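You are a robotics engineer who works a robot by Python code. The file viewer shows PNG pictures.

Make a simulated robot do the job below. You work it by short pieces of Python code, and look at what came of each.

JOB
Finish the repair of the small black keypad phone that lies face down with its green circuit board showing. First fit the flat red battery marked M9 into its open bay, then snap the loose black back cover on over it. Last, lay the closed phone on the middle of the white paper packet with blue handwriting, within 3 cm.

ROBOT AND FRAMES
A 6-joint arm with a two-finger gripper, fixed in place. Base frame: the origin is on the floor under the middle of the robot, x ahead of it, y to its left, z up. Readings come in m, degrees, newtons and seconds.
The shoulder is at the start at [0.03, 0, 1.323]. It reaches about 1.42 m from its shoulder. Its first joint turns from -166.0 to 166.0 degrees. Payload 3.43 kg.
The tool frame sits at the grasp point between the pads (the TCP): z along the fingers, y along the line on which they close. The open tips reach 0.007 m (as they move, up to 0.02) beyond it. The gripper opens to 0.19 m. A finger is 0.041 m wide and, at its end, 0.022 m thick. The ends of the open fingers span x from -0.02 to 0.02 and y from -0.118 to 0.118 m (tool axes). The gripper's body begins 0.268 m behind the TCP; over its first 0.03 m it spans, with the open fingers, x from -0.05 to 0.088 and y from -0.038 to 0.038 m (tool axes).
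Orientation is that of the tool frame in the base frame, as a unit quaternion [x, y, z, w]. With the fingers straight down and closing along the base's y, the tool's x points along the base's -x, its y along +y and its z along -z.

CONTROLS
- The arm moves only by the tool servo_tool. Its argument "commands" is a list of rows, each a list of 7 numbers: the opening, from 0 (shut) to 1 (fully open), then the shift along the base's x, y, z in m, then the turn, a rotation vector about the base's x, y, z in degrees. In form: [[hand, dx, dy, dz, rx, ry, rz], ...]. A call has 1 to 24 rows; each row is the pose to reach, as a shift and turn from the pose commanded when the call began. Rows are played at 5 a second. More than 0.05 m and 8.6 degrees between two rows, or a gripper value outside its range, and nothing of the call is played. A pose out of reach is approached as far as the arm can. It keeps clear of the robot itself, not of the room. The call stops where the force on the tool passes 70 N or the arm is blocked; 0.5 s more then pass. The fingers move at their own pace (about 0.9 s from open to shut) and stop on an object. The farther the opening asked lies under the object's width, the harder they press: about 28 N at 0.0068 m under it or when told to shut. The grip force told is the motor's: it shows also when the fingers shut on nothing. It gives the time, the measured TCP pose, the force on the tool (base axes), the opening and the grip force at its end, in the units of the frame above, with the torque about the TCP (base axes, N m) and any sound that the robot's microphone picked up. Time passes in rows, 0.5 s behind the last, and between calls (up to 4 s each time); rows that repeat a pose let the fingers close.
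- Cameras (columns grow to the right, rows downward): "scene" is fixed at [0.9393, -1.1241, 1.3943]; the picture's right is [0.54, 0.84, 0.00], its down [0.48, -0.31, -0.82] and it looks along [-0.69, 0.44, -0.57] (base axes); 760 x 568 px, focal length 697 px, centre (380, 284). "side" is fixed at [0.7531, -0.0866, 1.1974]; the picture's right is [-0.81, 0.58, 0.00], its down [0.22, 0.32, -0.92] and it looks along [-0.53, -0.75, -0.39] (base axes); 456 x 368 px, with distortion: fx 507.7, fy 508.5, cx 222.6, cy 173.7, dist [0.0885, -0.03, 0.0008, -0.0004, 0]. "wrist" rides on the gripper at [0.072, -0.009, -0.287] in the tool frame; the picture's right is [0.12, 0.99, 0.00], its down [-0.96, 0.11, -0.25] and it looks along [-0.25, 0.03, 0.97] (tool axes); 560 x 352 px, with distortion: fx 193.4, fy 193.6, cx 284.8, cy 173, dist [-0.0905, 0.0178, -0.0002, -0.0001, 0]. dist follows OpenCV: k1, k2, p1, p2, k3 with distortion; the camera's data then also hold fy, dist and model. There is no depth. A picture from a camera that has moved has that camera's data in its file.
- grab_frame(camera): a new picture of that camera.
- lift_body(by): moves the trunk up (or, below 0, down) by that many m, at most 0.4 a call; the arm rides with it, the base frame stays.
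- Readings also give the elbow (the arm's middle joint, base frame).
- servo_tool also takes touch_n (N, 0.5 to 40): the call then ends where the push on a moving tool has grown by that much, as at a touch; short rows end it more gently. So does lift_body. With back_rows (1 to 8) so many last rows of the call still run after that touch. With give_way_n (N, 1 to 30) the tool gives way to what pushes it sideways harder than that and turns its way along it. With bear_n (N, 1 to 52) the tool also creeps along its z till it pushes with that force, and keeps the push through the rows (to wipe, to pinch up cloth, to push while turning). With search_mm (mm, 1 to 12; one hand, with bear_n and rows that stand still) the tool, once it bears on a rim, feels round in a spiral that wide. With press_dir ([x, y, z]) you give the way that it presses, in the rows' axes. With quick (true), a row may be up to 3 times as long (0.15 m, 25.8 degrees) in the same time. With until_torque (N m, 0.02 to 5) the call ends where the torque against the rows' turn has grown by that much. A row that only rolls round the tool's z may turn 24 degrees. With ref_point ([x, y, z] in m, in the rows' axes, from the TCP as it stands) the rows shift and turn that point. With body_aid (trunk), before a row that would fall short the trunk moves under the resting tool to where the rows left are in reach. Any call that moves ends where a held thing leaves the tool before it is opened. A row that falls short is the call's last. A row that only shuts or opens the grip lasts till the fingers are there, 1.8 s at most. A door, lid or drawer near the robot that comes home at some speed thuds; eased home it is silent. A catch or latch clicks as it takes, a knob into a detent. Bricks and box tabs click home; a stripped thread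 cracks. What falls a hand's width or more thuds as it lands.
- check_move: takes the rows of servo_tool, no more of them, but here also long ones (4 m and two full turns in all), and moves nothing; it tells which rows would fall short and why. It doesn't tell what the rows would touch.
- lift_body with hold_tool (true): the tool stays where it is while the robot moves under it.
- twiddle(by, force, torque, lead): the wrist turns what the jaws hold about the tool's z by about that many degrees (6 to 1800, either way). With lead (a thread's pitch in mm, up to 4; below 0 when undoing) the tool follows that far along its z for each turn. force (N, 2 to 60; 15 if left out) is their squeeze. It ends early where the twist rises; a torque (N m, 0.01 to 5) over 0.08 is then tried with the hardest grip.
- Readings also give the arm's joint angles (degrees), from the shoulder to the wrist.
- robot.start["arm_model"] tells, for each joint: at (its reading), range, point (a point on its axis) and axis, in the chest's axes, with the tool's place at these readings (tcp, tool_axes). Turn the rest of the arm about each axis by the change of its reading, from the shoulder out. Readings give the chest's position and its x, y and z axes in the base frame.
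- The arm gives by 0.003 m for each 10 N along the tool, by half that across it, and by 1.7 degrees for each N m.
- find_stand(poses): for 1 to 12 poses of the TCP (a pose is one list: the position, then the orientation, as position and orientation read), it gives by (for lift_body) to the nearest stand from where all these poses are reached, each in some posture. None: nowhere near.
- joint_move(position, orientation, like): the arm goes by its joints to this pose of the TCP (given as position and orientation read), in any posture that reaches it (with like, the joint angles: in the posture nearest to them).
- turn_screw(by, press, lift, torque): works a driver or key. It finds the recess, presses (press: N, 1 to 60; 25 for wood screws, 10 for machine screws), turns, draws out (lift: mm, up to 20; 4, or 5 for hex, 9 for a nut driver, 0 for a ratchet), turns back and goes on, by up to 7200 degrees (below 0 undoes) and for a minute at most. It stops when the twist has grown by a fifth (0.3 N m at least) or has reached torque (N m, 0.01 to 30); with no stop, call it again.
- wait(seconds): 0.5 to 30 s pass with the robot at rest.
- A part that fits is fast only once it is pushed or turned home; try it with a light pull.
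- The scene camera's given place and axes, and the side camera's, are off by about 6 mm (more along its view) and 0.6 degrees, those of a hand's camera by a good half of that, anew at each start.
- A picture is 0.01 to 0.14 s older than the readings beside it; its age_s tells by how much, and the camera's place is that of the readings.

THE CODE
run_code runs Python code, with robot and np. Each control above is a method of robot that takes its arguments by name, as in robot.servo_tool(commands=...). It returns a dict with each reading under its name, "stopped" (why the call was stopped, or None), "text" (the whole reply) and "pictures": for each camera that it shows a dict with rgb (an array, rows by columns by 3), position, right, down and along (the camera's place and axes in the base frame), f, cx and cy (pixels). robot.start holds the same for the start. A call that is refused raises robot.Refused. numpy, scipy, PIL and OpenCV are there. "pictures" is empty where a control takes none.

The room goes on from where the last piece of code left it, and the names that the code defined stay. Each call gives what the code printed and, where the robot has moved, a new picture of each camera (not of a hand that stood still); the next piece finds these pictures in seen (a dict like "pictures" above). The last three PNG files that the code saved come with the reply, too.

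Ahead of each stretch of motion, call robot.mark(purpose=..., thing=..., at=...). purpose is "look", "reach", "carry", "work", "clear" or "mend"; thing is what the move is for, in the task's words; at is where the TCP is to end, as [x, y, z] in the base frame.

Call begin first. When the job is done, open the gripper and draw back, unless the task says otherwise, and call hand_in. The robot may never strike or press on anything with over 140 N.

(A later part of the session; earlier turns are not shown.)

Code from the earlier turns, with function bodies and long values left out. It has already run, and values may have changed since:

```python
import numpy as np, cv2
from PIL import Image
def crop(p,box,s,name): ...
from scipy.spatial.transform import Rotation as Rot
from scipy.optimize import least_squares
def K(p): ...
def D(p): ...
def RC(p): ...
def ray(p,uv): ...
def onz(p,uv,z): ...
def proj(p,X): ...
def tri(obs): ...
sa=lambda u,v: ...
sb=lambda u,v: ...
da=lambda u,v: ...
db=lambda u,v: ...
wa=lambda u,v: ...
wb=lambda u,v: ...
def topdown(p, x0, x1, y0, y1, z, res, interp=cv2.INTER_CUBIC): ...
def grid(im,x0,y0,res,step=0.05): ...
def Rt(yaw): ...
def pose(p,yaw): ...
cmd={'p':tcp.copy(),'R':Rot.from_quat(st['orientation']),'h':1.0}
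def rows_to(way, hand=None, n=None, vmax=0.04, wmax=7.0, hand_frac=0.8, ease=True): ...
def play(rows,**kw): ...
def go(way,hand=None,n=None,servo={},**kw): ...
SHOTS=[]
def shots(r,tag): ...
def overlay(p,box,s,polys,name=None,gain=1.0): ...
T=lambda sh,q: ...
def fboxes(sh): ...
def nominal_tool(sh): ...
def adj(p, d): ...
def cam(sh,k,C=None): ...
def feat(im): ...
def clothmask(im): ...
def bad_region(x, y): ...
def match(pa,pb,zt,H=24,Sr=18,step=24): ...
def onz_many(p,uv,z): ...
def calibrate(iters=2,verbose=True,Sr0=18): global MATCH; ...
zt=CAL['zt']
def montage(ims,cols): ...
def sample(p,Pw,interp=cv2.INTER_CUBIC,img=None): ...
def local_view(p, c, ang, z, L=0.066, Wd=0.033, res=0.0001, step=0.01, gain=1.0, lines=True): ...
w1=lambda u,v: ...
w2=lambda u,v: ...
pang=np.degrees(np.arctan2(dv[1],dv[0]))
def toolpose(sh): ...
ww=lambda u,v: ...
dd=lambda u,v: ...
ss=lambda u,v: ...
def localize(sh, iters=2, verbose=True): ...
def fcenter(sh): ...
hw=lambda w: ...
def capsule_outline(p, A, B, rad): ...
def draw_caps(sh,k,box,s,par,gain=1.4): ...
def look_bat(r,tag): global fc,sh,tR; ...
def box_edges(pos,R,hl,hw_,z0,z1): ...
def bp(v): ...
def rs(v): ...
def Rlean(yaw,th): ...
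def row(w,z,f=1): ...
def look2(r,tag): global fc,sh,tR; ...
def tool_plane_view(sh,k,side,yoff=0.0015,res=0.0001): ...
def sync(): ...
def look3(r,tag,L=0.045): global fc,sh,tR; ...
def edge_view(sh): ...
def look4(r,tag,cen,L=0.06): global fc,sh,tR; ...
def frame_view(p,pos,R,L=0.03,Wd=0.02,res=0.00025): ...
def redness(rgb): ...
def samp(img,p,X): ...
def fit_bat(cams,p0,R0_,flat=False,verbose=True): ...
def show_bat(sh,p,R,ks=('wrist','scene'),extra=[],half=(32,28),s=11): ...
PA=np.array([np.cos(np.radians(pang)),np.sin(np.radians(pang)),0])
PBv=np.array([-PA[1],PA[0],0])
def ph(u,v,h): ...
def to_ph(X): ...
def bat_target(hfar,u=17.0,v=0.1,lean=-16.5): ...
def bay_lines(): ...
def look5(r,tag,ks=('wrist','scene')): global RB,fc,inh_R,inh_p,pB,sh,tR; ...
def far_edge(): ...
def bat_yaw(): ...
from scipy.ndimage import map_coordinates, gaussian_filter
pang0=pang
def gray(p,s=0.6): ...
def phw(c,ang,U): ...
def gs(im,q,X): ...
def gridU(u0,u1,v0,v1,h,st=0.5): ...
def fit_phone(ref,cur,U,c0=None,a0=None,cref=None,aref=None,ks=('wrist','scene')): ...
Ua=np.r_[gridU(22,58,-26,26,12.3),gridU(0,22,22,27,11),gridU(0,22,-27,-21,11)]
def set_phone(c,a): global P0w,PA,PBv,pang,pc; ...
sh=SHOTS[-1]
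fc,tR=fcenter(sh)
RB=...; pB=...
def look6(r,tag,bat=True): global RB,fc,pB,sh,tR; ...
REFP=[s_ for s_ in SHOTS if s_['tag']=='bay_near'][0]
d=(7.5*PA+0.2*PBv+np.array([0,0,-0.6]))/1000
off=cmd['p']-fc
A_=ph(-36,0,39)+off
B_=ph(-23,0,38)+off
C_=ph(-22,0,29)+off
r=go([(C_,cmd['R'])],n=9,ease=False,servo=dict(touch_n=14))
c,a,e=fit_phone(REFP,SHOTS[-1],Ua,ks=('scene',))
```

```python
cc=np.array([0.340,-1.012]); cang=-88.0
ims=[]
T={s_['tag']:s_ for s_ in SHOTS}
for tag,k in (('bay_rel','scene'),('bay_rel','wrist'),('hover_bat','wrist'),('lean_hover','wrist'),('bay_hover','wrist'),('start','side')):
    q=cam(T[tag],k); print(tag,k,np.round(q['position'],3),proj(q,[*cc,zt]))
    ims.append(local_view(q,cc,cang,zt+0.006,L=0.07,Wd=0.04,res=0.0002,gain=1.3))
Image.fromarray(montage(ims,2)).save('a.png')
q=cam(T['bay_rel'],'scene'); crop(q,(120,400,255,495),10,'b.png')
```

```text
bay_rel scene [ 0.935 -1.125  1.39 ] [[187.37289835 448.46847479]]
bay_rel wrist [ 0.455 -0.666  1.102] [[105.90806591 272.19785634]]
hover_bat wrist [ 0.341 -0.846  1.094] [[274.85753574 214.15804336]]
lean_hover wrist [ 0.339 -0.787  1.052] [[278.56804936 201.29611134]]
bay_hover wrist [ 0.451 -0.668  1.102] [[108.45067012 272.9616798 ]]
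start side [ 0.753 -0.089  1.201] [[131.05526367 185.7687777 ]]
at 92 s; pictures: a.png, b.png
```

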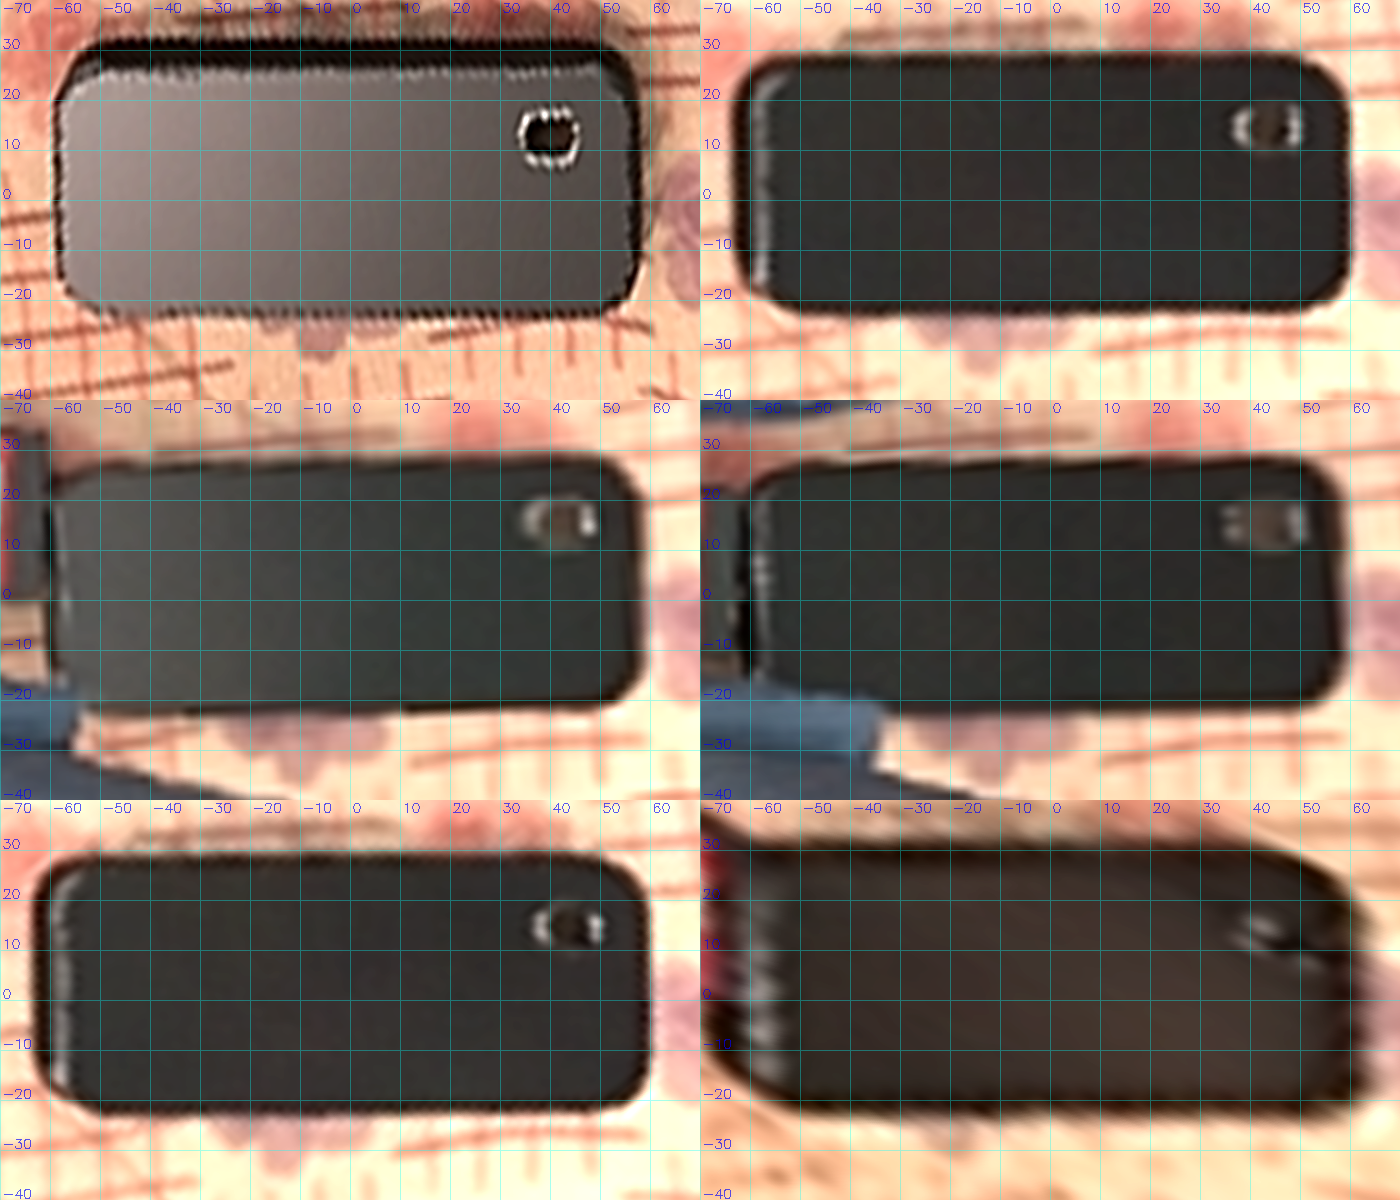

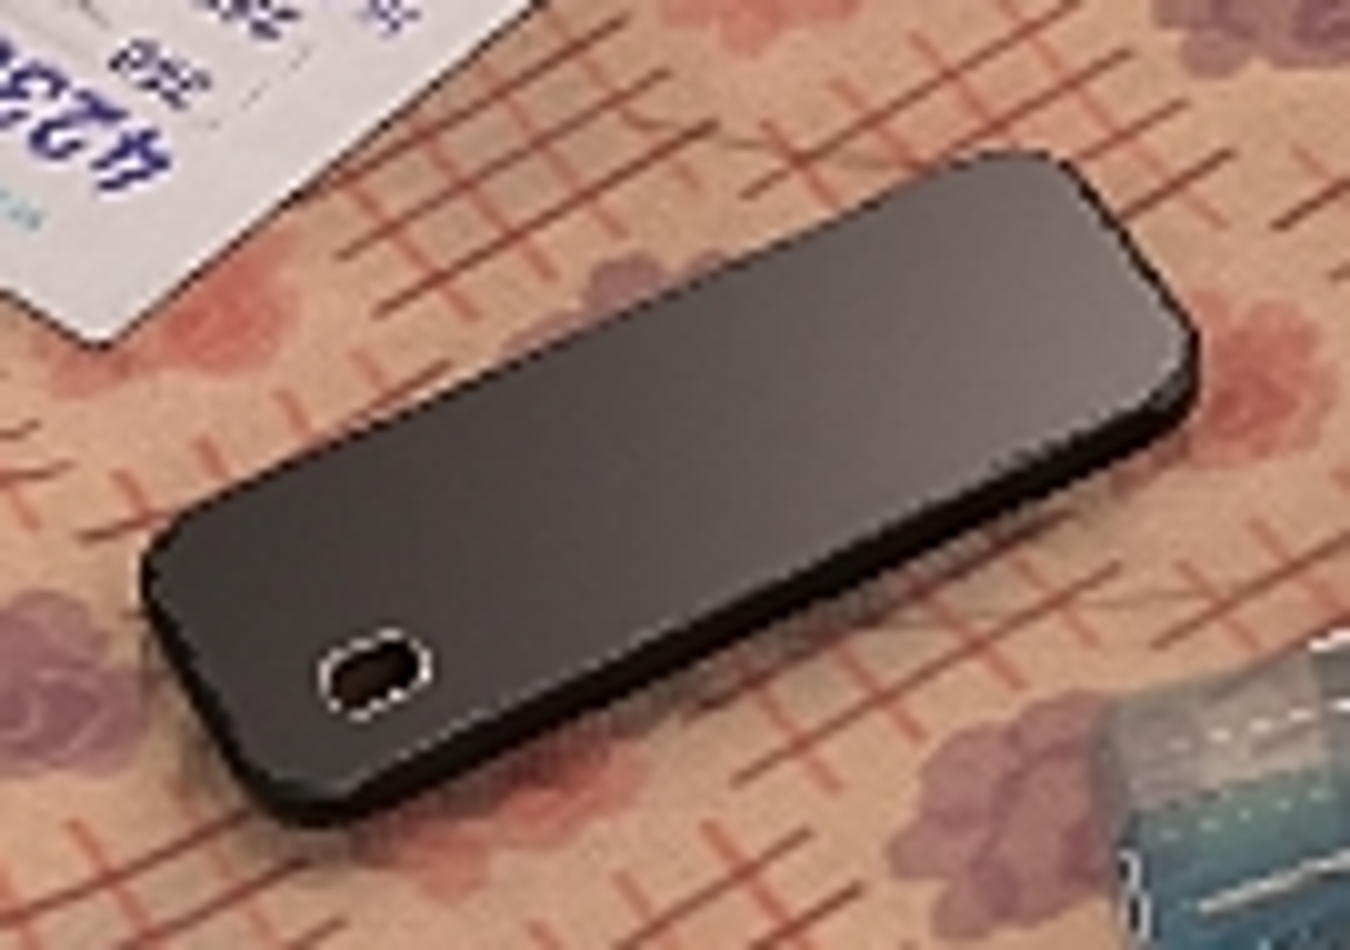

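```python
from scipy.spatial import ConvexHull
def rrect(L,W,r,n=10):
    P=[]
    for k,(sx,sy) in enumerate(((1,1),(-1,1),(-1,-1),(1,-1))):
        t=np.radians(np.linspace(0,90,n)+90*k); P.append(np.c_[sx*(L/2-r)+r*np.cos(t),sy*(W/2-r)+r*np.sin(t)])
    return np.vstack(P)
def cov_pts(dim):
    L,W,r,H,ch=dim; o=rrect(L,W,r); i=rrect(L-2*ch,W-2*ch,max(r-ch,0.1))
    return np.r_[np.c_[o,np.zeros(len(o))],np.c_[o,np.full(len(o),H-ch)],np.c_[i,np.full(len(o),H)]]/1000
def hull_samples(uv,step=1.0):
    h=uv[ConvexHull(uv).vertices]; c=h.mean(0); P=[];N=[]
    seg=np.roll(h,-1,0)-h; ln=np.linalg.norm(seg,axis=1); s=np.r_[0,np.cumsum(ln)]
    for t in np.arange(0,s[-1],step):
        i=np.searchsorted(s,t,side='right')-1; d=seg[i]/ln[i]; n=np.array([d[1],-d[0]]); p=h[i]+d*(t-s[i])
        if n@(p-c)<0: n=-n
        P.append(p);N.append(n)
    return np.array(P),np.array(N)
def edges_of(q,uv,sr=2.5,gmin=25,lin=False):
    rgb=np.asarray(q['rgb']).astype(np.float32); Rr=rgb[...,0]; blue=((rgb[...,2]-rgb[...,0])>8).astype(np.float32)
    P,N=hull_samples(uv); ts=np.arange(-sr-1,sr+1.01,0.1)
    S=P[:,None]+N[:,None]*ts[None,:,None]-0.5
    a=map_coordinates(Rr,[S[...,1],S[...,0]],order=3,mode='nearest'); b=map_coordinates(blue,[S[...,1],S[...,0]],order=1,mode='nearest')
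    bb=map_coordinates(rgb[...,2],[S[...,1],S[...,0]],order=1,mode='nearest')
    g=a[:,10:]-a[:,:-10]; tm=ts[5:-5]; j=g.argmax(1); gm=g.max(1)
    ok=(gm>gmin)&(b.max(1)<0.2)&(j>3)&(j<len(tm)-4)&((a-bb)[:,-5:].mean(1)>20)
    w=np.clip(g-0.5*gm[:,None],0,None)*(abs(tm[None]-tm[j][:,None])<1.3); t=(w*tm).sum(1)/(w.sum(1)+1e-9)
    return (P+N*t[:,None])[ok],N[ok]
def sil_res(uv,E):
    h=ConvexHull(uv); return (E@h.equations[:,:2].T+h.equations[:,2]).max(1)
views=[cam(T['bay_rel'],'scene'),cam(T['start'],'scene'),cam(T['bay_rel'],'wrist'),cam(T['hover_bat'],'wrist'),cam(T['lean_hover'],'wrist'),cam(T['bay_hover'],'wrist'),cam(T['nudge0'],'wrist'),cam(T['drag3'],'wrist')]
v=np.array([0,2.5,0.5,117,51,10,8,1.5,0.,0.])
def cw(v): return np.array([cc[0],cc[1],zt])+Rot.from_euler('z',cang,degrees=True).apply([v[0]/1000,v[1]/1000,0])+Rot.from_euler('z',cang+v[2],degrees=True).apply(cov_pts(v[3:8]))
for it in range(4):
    Es=[edges_of(q,proj(q,cw(v)))[0] for q in views]
    def res(v): return np.concatenate([sil_res(proj(q,cw(v)),E)-(v[8] if i<2 else v[9]) for i,(q,E) in enumerate(zip(views,Es)) if len(E)>5]+[[v[8]*5,v[9]*5,(v[7]-1.5)*0.5]])
    s=least_squares(res,v,loss='soft_l1',f_scale=0.2); v=s.x
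    print(np.round(v,2),[len(E) for E in Es],np.sqrt((s.fun**2).mean()))
vcov=v.copy()
ims=[]
for q,E in list(zip(views,Es))[1:7]:
    uv=proj(q,cw(v)); u0,v0=np.round(uv.mean(0)).astype(int); box=(u0-58,v0-45,u0+58,v0+45)
    X=cw(v); im=overlay(q,box,5,[(X[:40],(0,255,0),True),(X[80:],(255,255,0),True)])
    for e in E: cv2.circle(im,tuple(np.round((e-box[:2])*5).astype(int)),1,(0,255,255),-1)
    ims.append(im)
Image.fromarray(montage(ims,2)).save('a.png')
```

```text
[ -0.55   2.56   0.31 117.37  50.92  11.51   8.52   0.61  -0.62  -0.17] [264, 261, 173, 146, 116, 173, 178, 90] 0.3638551237061816
[ -0.54   2.56   0.32 117.32  50.86  11.41   8.56   0.66  -0.6   -0.15] [262, 260, 174, 151, 120, 174, 180, 92] 0.3604559049611646
[ -0.54   2.56   0.31 117.32  50.86  11.45   8.56   0.67  -0.6   -0.15] [263, 261, 174, 151, 120, 174, 180, 92] 0.3607711703628003
[ -0.54   2.56   0.31 117.32  50.86  11.45   8.58   0.69  -0.6   -0.15] [263, 260, 174, 151, 120, 174, 180, 92] 0.36185831833021054
at 92 s; pictures: a.png
```

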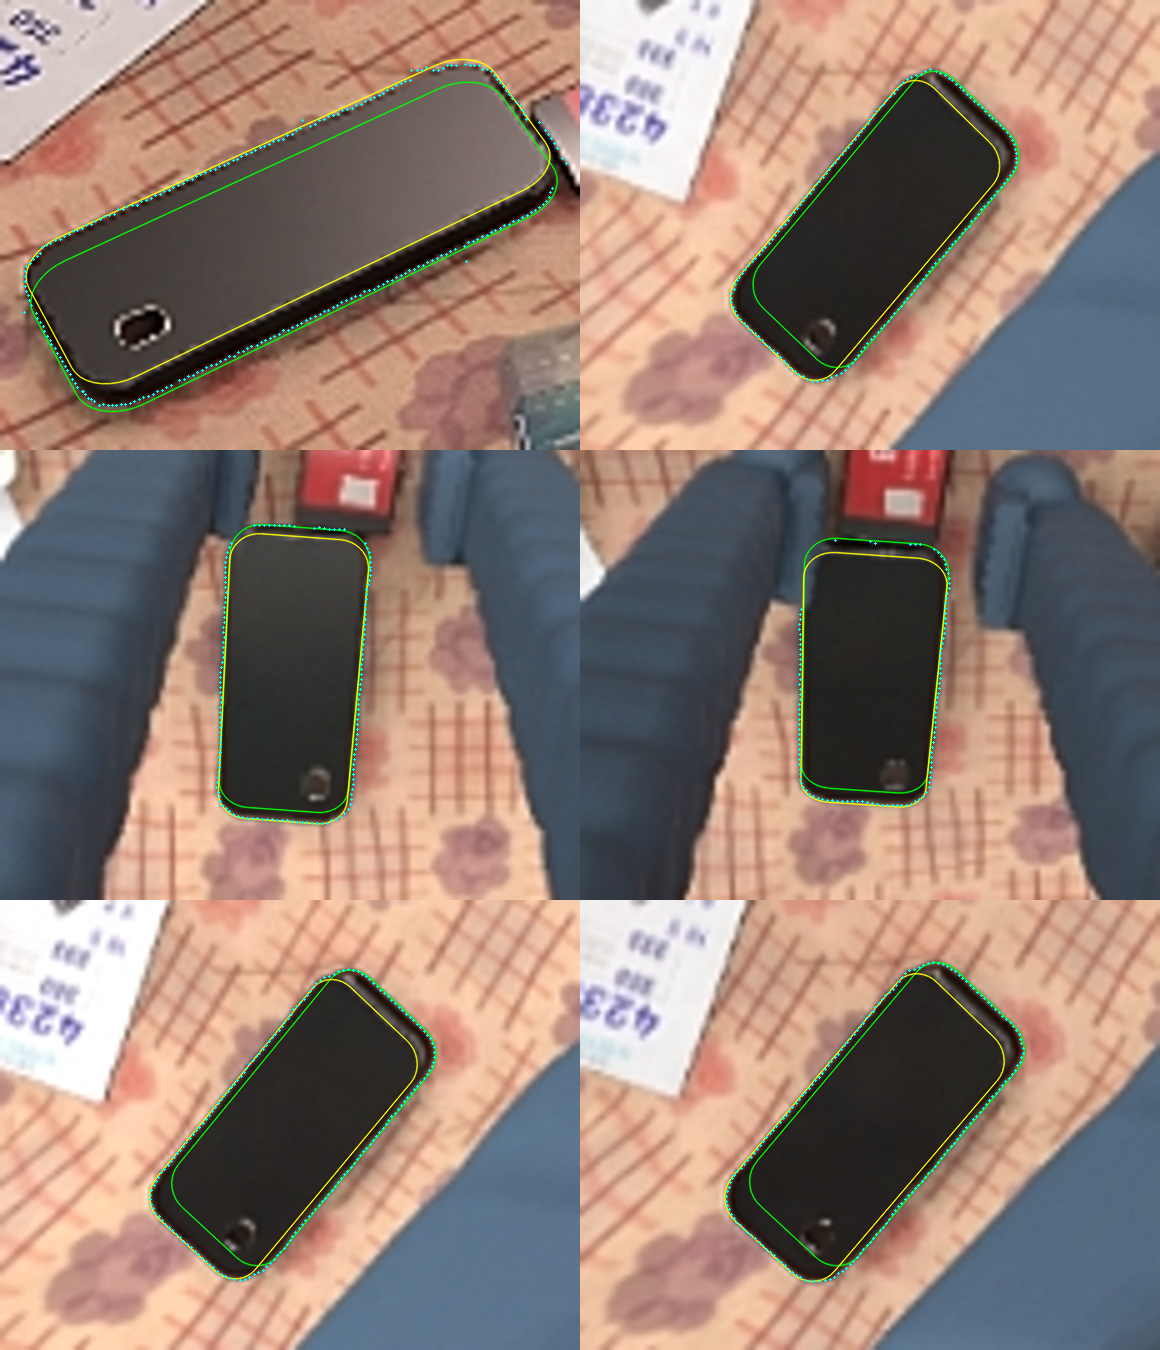

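```python
ccen=np.array([cc[0],cc[1],zt])+Rot.from_euler('z',cang,degrees=True).apply([vcov[0]/1000,vcov[1]/1000,0]); cyaw=cang+vcov[2]; print(ccen,cyaw)
def tip_low(th,a=0.0105,zc=0.0079):
    # low ball's centre in the tool frame
    return np.array([a*np.sign(th),0,zc])
def chk(p,R):
    rv=(R*cmd['R'].inv()).as_rotvec(degrees=True)
    r=robot.check_move(commands=[[0.3,0,0,0.05,0,0,0],[0.3,*map(float,p-cmd['p']),*map(float,rv)]]); return r['text']
for th in (6,9,12,15):
    R=Rlean(cyaw,th); p=ccen+[0,0,0.011]-R.apply(tip_low(th)); print(th,np.round(p,4),chk(p,R)); print(robot.find_stand(poses=[[*map(float,p),*map(float,R.as_quat())]])['text'])
for th in (6,9,12,15):
    R=Rlean(-67,th); p=np.array([0.222,-1.012,zt+0.012])-R.apply(tip_low(th)); print('packet',th,np.round(p,4),chk(p,R))
am=robot.start['arm_model']; print(am)
```

```text
[ 0.34253621 -1.01136616  0.76135862] -87.68784017343762
6 [ 0.3429 -1.021   0.7813] would fall short: row 2 (row 2: the arm is stretched; short by 0.08 m and 8.0 degrees; no clear posture reaches the last pose from here; it does with the tool turned by [-20.0, -22.0, 2.0] degrees about the base axes; with body_aid the robot looks for a place from which the rows are in reach)
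by: None
9 [ 0.3429 -1.0205  0.7818] would fall short: row 2 (row 2: the arm is stretched; short by 0.028 m and 3.0 degrees; no clear posture reaches the last pose from here; it does with the tool turned by [-10.0, -11.0, 2.0] degrees about the base axes; with body_aid the robot looks for a place from which the rows are in reach)
by: None
12 [ 0.3429 -1.02    0.7823] every row is in reach
by: None
15 [ 0.3429 -1.0195  0.7827] every row is in reach
by: None
packet 6 [ 0.2258 -1.0209  0.7823] every row is in reach
packet 9 [ 0.2256 -1.0204  0.7828] every row is in reach
packet 12 [ 0.2254 -1.0199  0.7833] every row is in reach
packet 15 [ 0.2252 -1.0195  0.7837] every row is in reach
{'at': [42.65, 38.11, 0.0, 98.69, 0.0, 43.2, -42.63], 'range': [[-164.0, 164.0], [-84.0, 118.0], [0.0, 0.0], [2.0, 147.0], [-164.0, 164.0], [-115.0, 115.0], [-172.0, 172.0]], 'point': [[0.0292, 0.0001, -0.1765], [0.029, 0.0001, 0.0015], [0.1066, -0.0714, 0.1361], [0.3135, -0.2622, 0.4225], [0.407, -0.3483, 0.3531], [0.5544, -0.4839, 0.14], [0.5544, -0.4839, 0.07]], 'axis': [[0.0007, -0.0001, -1.0], [0.6775, 0.7355, 0.0004], [0.0, 0.0, 0.0], [0.6775, 0.7355, 0.0004], [0.5041, -0.4639, -0.7285], [0.6775, 0.7355, 0.0004], [0.0007, -0.0001, -1.0]], 'slides': [False, False, False, False, False, False, False], 'tcp': [0.5547, -0.4839, -0.275], 'tool_axes': [[-1.0, 0.0003, -0.0007], [0.0003, 1.0, -0.0001], [0.0007, -0.0001, -1.0]]}
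at 92 s; pictures: scene, wrist, side
```

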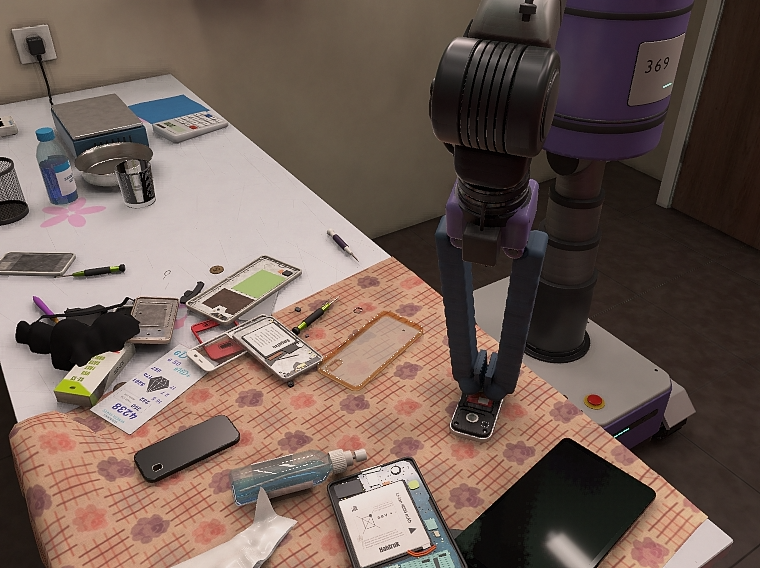

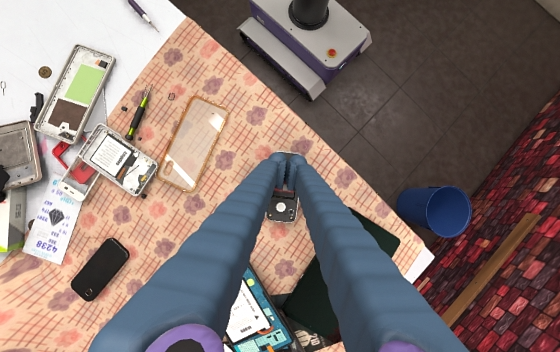

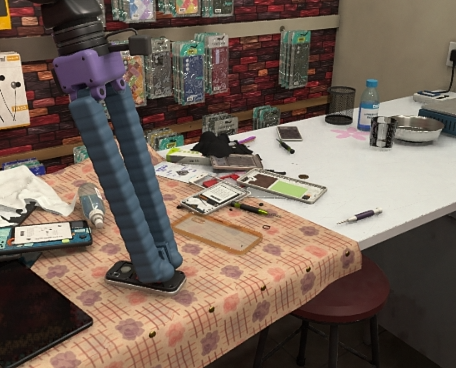

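```python
r=go([(cmd['p']+[0,0,-0.0032],cmd['R'])],n=3,ease=False,servo=dict(touch_n=14))
shots(r,'press_bat2'); sh=SHOTS[-1]; localize(sh); fc,tR=fcenter(sh); print(to_ph(fc))
```

```text
time: 92.4
position: [0.4631, -0.6614, 0.7961]
orientation: [0.441, 0.887, 0.06, -0.127]
force: [-3.2, 3.9, 16.3]
ft_torque: [-0.05, -0.08, -0.01]
grip_width: 0.0
grip_force: 22.2
joint angles: [56.3, 72.7, 0.0, 59.4, -1.3, 64.1, -2.6]
elbow: [0.3398, -0.4647, 1.4494]
joints allow a turn about the tool's z of: [170.0, -170.0]
trunk travel left (down, up): [-0.3, 0.14]
chest position: [0.0005, 0.0002, 1.322]
chest axes: [[1.0, 0.0, -0.0001], [0.0, 1.0, -0.0006], [0.0001, 0.0006, 1.0]]
cmd [ 0.4625 -0.6594  0.7872] n rows 3
press_bat2 320 rms 0.095 [0.9 0.6 0.2 0.3 3.3 1.5]
[[-22.3  -0.9  33.5]]
at 92 s; pictures: scene, wrist, side
```

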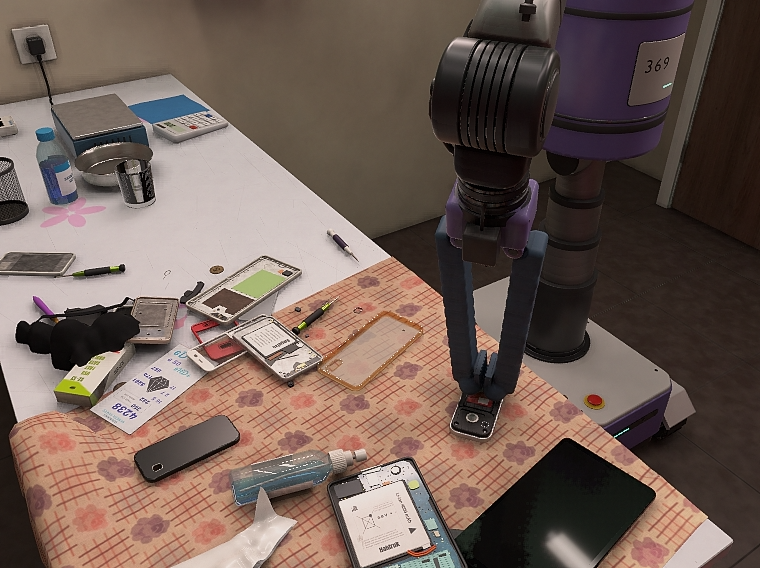

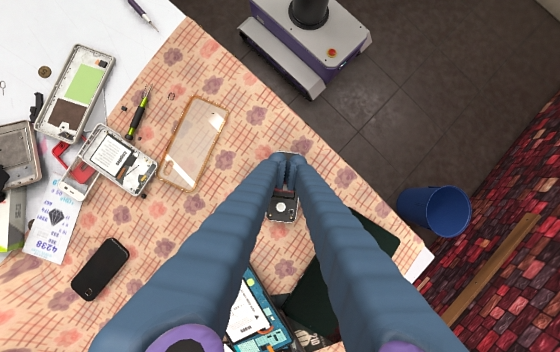

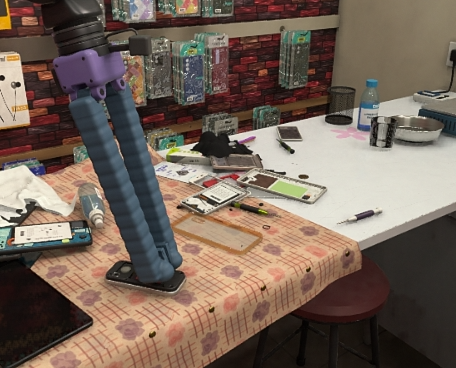

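```python
p1=cmd['p']+np.array([-0.002,-0.004,0.045])
robot.mark(purpose="clear",thing="red battery M9",at=[float(x) for x in p1])
rows=rows_to([(cmd['p']+[0,0,0.02],cmd['R']),(p1,Rlean(-56,-11))],n=5)
for i,rw in enumerate(rows): rw[0]=[0,0,0.15,0.3,hw(0.066)][i]
r=play(rows)
shots(r,'bat_done'); sh=SHOTS[-1]; localize(sh); fc,tR=fcenter(sh); print(fc,to_ph(fc))
c,a,e=fit_phone(REFP,SHOTS[-1],Ua); print('phone',to_ph(np.r_[c,zt]),a-pang0,e)
set_phone(c,a)
pB,RB=fit_bat([cam(sh,k) for k in ('wrist','scene')],ph(-9.5,0,12.5),Rot.from_euler('z',pang+180,degrees=True))
top,bot=box_edges(pB,RB,0.026,0.017,-0.0055,0); print('bottom corners',to_ph(bot).tolist())
Image.fromarray(montage(show_bat(sh,pB,RB,('wrist','scene','side'),bay_lines(),half=(44,38),s=8),2)).save('a.png')
```

```text
time: 94.6
position: [0.4594, -0.6657, 0.8309]
orientation: [0.468, 0.878, 0.043, -0.085]
force: [-1.1, 0.9, -0.3]
ft_torque: [0.01, 0.04, 0.01]
grip_width: 0.0658
grip_force: 0.0
joint angles: [57.0, 65.6, 0.0, 70.1, -0.4, 55.2, -0.7]
elbow: [0.3222, -0.4492, 1.5175]
joints allow a turn about the tool's z of: [170.0, -170.0]
trunk travel left (down, up): [-0.3, 0.14]
chest position: [0.0012, -0.0003, 1.3224]
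chest axes: [[1.0, 0.0, -0.0008], [0.0, 1.0, 0.0003], [0.0008, -0.0003, 1.0]]
cmd [ 0.4605 -0.6634  0.8322] n rows 5
bat_done 266 rms 0.073 [ 0.4  1.2  1.4 -1.8  1.  -0.2]
[ 0.45846515 -0.66626932  0.83125107] [[-20.6  -5.4  69.9]]
phone [[ 0.2 -0.1  0. ]] 0.43817125896688935 0.326991789340892
battery [ 0.4699 -0.672   0.7733] h 11.9 euler [-1.500e+00 -1.000e-01  1.268e+02] rms 0.368 [2257, 2257]
bottom corners [[-35.3, -16.4, 6.0], [-35.5, 17.6, 6.9], [16.5, 17.9, 6.9], [16.7, -16.1, 6.0]]
at 95 s; pictures: scene, wrist, side, a.png
```

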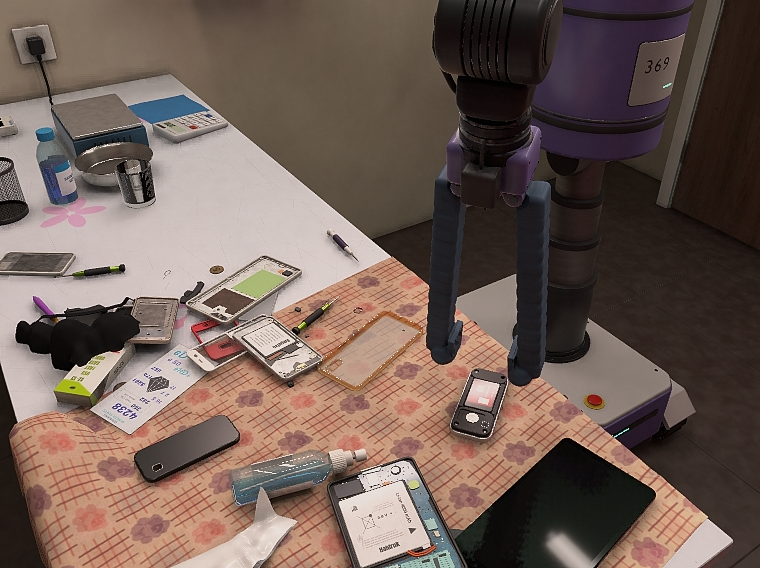

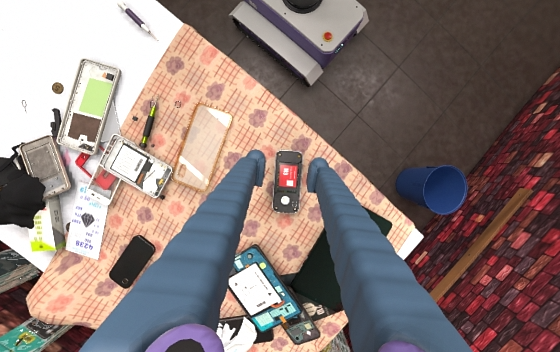

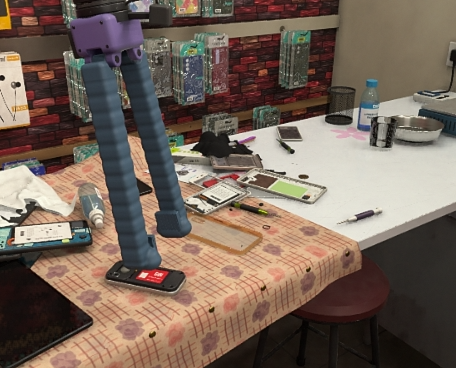

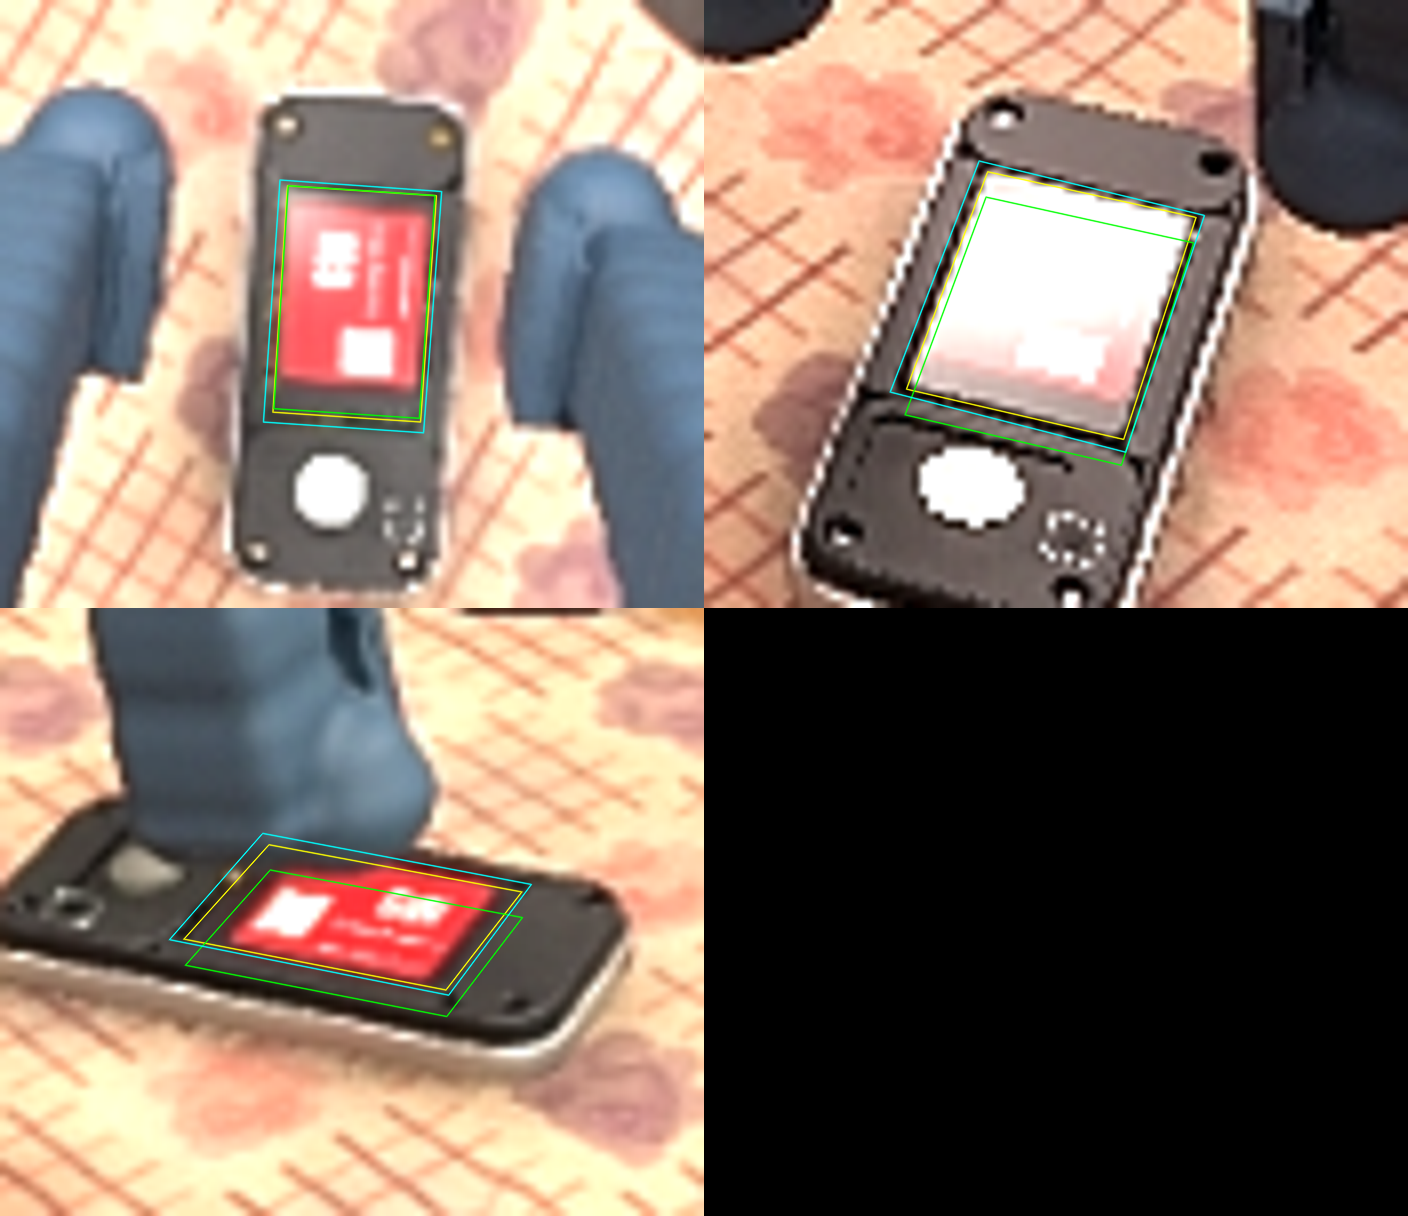

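```python
sync()
Rc=Rlean(cyaw,15); pg=ccen+[0,0,0.011]-Rc.apply(tip_low(15)); print(pg)
ph_=pg+[0,0,0.016]
robot.mark(purpose="reach",thing="black back cover",at=[float(x) for x in pg])
way=[(np.array([0.425,-0.77,0.862]),Rlean(-66,-2)),(np.array([0.362,-0.95,0.855]),Rlean(-83,12.5)),(pg+[0.001,0.006,0.04],Rlean(cyaw,15)),(ph_,Rc)]
rows=rows_to(way,hand=hw(0.066),vmax=0.036)
print(robot.check_move(commands=rows)['text'],len(rows))
r=play(rows)
def fit_cov(cams,p0,R0_,flat=False,verbose=True,prior=None,its=3,sr=2.5):
    M=cov_pts(vcov[3:8]); v=np.zeros(6)
    def pose_(v): return p0+v[:3]/1000,R0_*Rot.from_rotvec(v[3:],degrees=True)
    for it in range(its):
        p,R=pose_(v); Es=[edges_of(q,proj(q,p+R.apply(M)),sr=sr if it==0 else 1.5)[0] for q in cams]
        def res(v):
            p,R=pose_(v); X=p+R.apply(M)
            out=[sil_res(proj(q,X),E)-(vcov[8] if q['rgb'].shape[1]==760 else vcov[9]) for q,E in zip(cams,Es) if len(E)>5]
            out.append(v[2:5]*100 if flat else v*0.02)
            return np.concatenate(out)
        s=least_squares(res,v,loss='soft_l1',f_scale=0.2); v=s.x
    p,R=pose_(v)
    if verbose: print('cover',np.round(p,4),'h',round((p[2]-zt)*1000,1),'euler',np.round(R.as_euler('xyz',degrees=True),1),'rms',round(float(np.sqrt((s.fun**2).mean())),3),[len(E) for E in Es])
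    return p,R,Es
def show_cov(sh,p,R,ks=('wrist','scene','side'),extra=[],half=(58,48),s=6,Es=None,gain=1.3):
    X=p+R.apply(cov_pts(vcov[3:8])); ims=[]
    for i,k in enumerate(ks):
        q=cam(sh,k); u,v=np.round(proj(q,p)[0]).astype(int); box=(u-half[0],v-half[1],u+half[0],v+half[1])
        im=overlay(q,box,s,[(X[:40],(0,255,0),True),(X[80:],(255,255,0),True)]+extra,None,gain)
        if Es is not None and i<len(Es):
            for e in Es[i]: cv2.circle(im,tuple(np.round((e-box[:2])*s).astype(int)),1,(255,0,255),-1)
        ims.append(im)
    return ims
shots(r,'cov_hover'); sh=SHOTS[-1]; localize(sh); fc,tR=fcenter(sh); print('fc',fc,tR.as_euler('xyz',degrees=True))
pC,RCv,Es=fit_cov([cam(sh,k) for k in ('wrist','scene')],ccen,Rot.from_euler('z',cyaw,degrees=True),flat=True)
print('low ball in cover frame',RCv.inv().apply(fc+tR.apply(tip_low(15))-pC)*1000)
Image.fromarray(montage(show_cov(sh,pC,RCv,Es=Es),2)).save('a.png')
```

```text
[ 0.3428629  -1.01945712  0.78270703]
every row is in reach 18
time: 98.6
position: [0.345, -1.0195, 0.8]
orientation: [0.685, 0.716, -0.092, 0.093]
force: [-0.7, -0.7, -0.2]
ft_torque: [-0.04, -0.01, -0.01]
grip_width: 0.0658
grip_force: 0.0
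joint angles: [71.1, 80.0, 0.0, 39.9, -6.2, 46.0, 20.1]
elbow: [0.2134, -0.5397, 1.3783]
joints allow a turn about the tool's z of: [150.0, -190.0]
trunk travel left (down, up): [-0.3, 0.14]
chest position: [0.0007, 0.0002, 1.3224]
chest axes: [[1.0, 0.0, -0.0003], [0.0, 1.0, -0.0001], [0.0003, 0.0001, 1.0]]
cmd [ 0.3429 -1.0195  0.7987] n rows 18
cov_hover 142 rms 0.094 [-0.1  0.2 -0.8  2.1 -1.4 -0.6]
fc [ 0.34182674 -1.01840659  0.79950478] [-179.53464972   14.931409     92.53871378]
cover [ 0.3424 -1.0113  0.7614] h 0.0 euler [  0.   -0.  -87.8] rms 0.343 [181, 170]
low ball in cover frame [-0.97953234 -0.96478729 27.80744065]
at 99 s; pictures: scene, wrist, side, a.png
```

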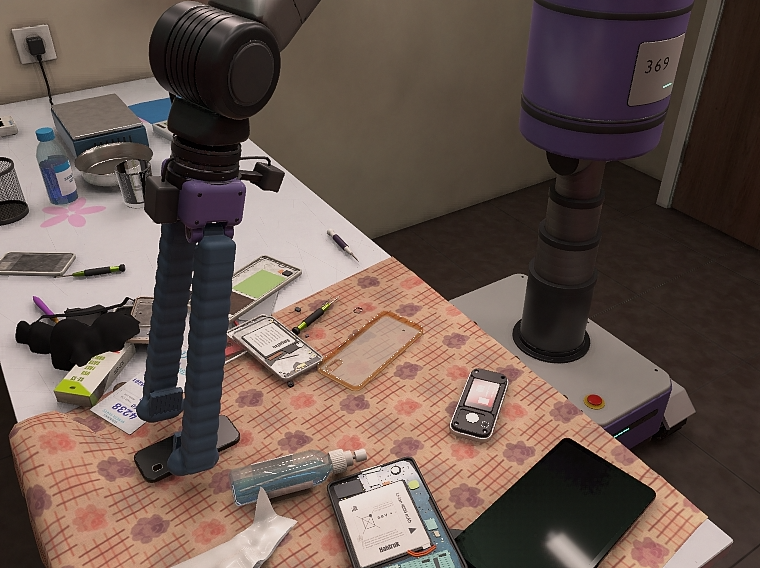

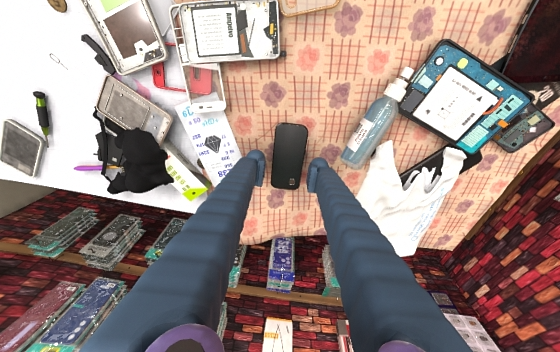

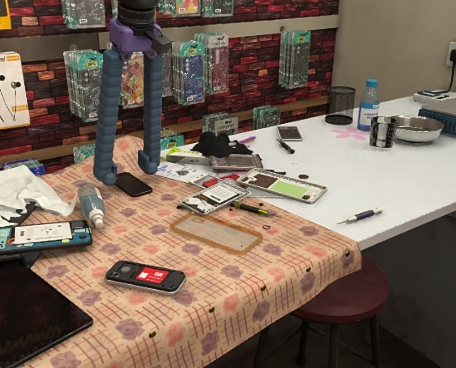

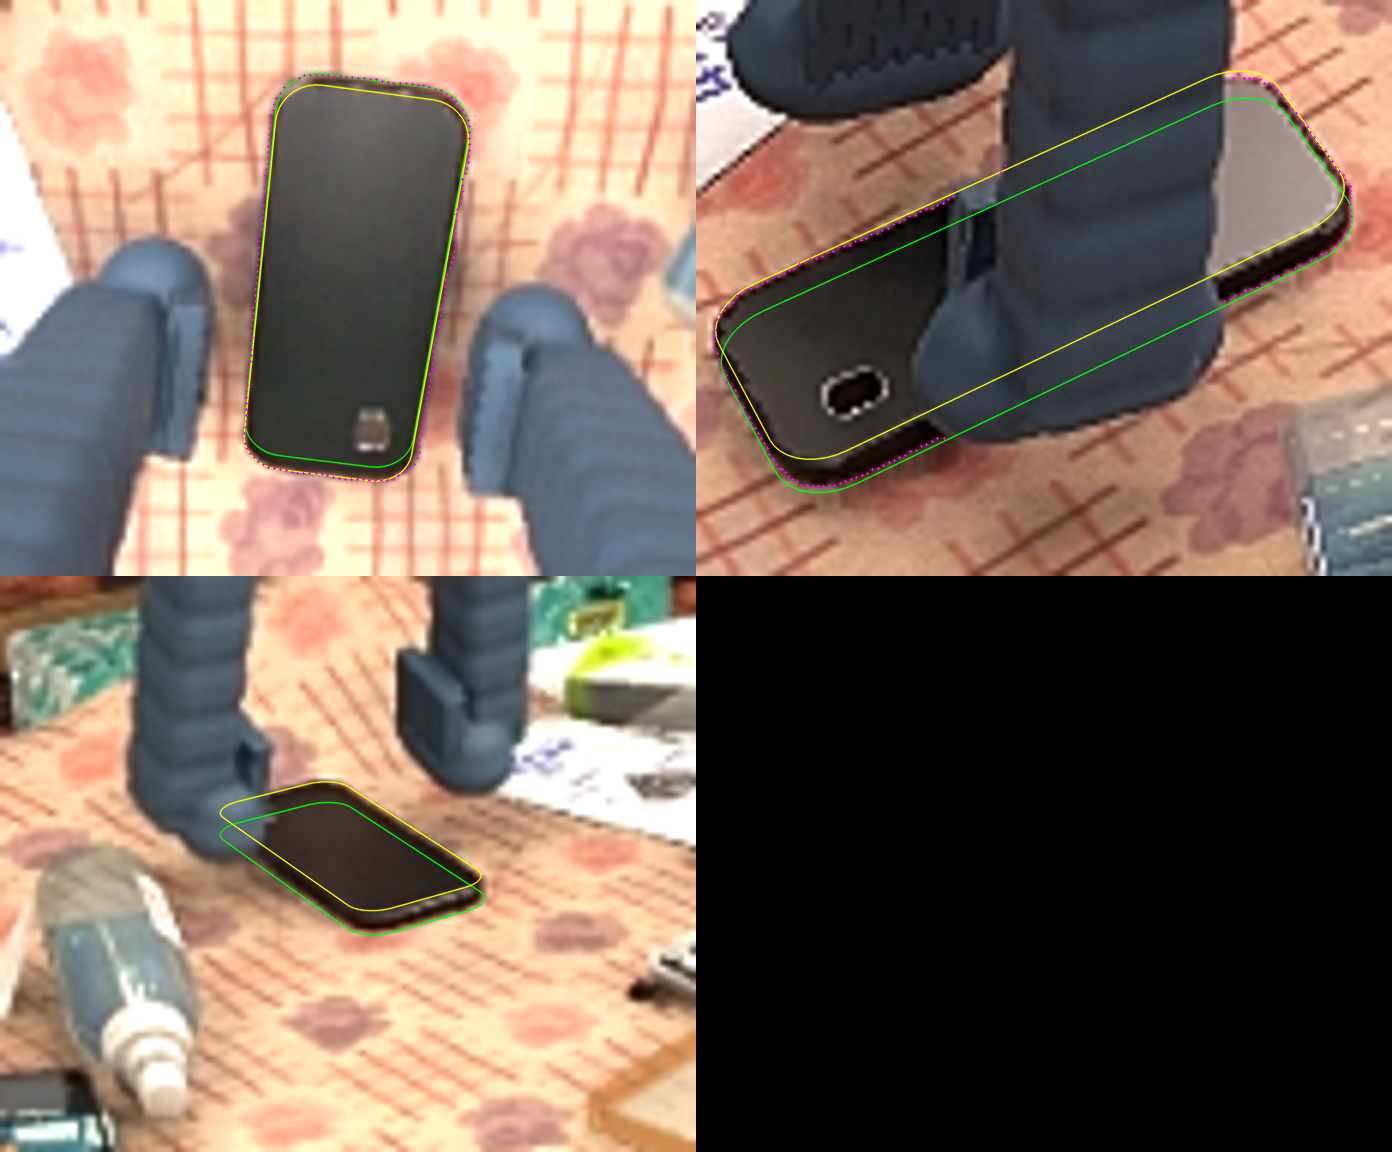

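```python
def sph(n=400):
    i=np.arange(n)+0.5; z=1-2*i/n; t=np.pi*(1+5**0.5)*i; return np.c_[np.sqrt(1-z*z)*np.cos(t),np.sqrt(1-z*z)*np.sin(t),z]
SP=sph()
def caps(sh,a,zc,r,sgn,yo=None):
    f,R=fcenter(sh); y=sgn*(sh['w']/2+(r if yo is None else yo))
    return f+R.apply(np.r_[SP*r+[a,y,zc],SP*r+[-a,y,zc]])
def draw_caps(sh,k,pars,half=(60,50),s=8):
    q=cam(sh,k); f,R=fcenter(sh); u,v=np.round(proj(q,f)[0]).astype(int); box=(u-half[0],v-half[1],u+half[0],v+half[1]); polys=[]
    for (a,zc,r),col in pars:
        for sg in (1,-1):
            X=caps(sh,a,zc,r,sg); polys.append((X[ConvexHull(proj(q,X)).vertices],col,True))
    return overlay(q,box,s,polys,None,1.8)
pars=[((0.0105,0.0079,0.011),(255,255,0)),((0.016,0.0079,0.011),(0,255,0))]
T={s_['tag']:s_ for s_ in SHOTS}
ims=[draw_caps(T['cov_hover'],'scene',pars,(50,44),7),draw_caps(T['cov_hover'],'wrist',pars,(50,44),7),draw_caps(T['bat_done'],'side',pars,(50,44),7),draw_caps(T['nudge0'],'side',pars,(50,44),7)]
Image.fromarray(montage(ims,2)).save('a.png')
```

```text
at 99 s; pictures: a.png
```

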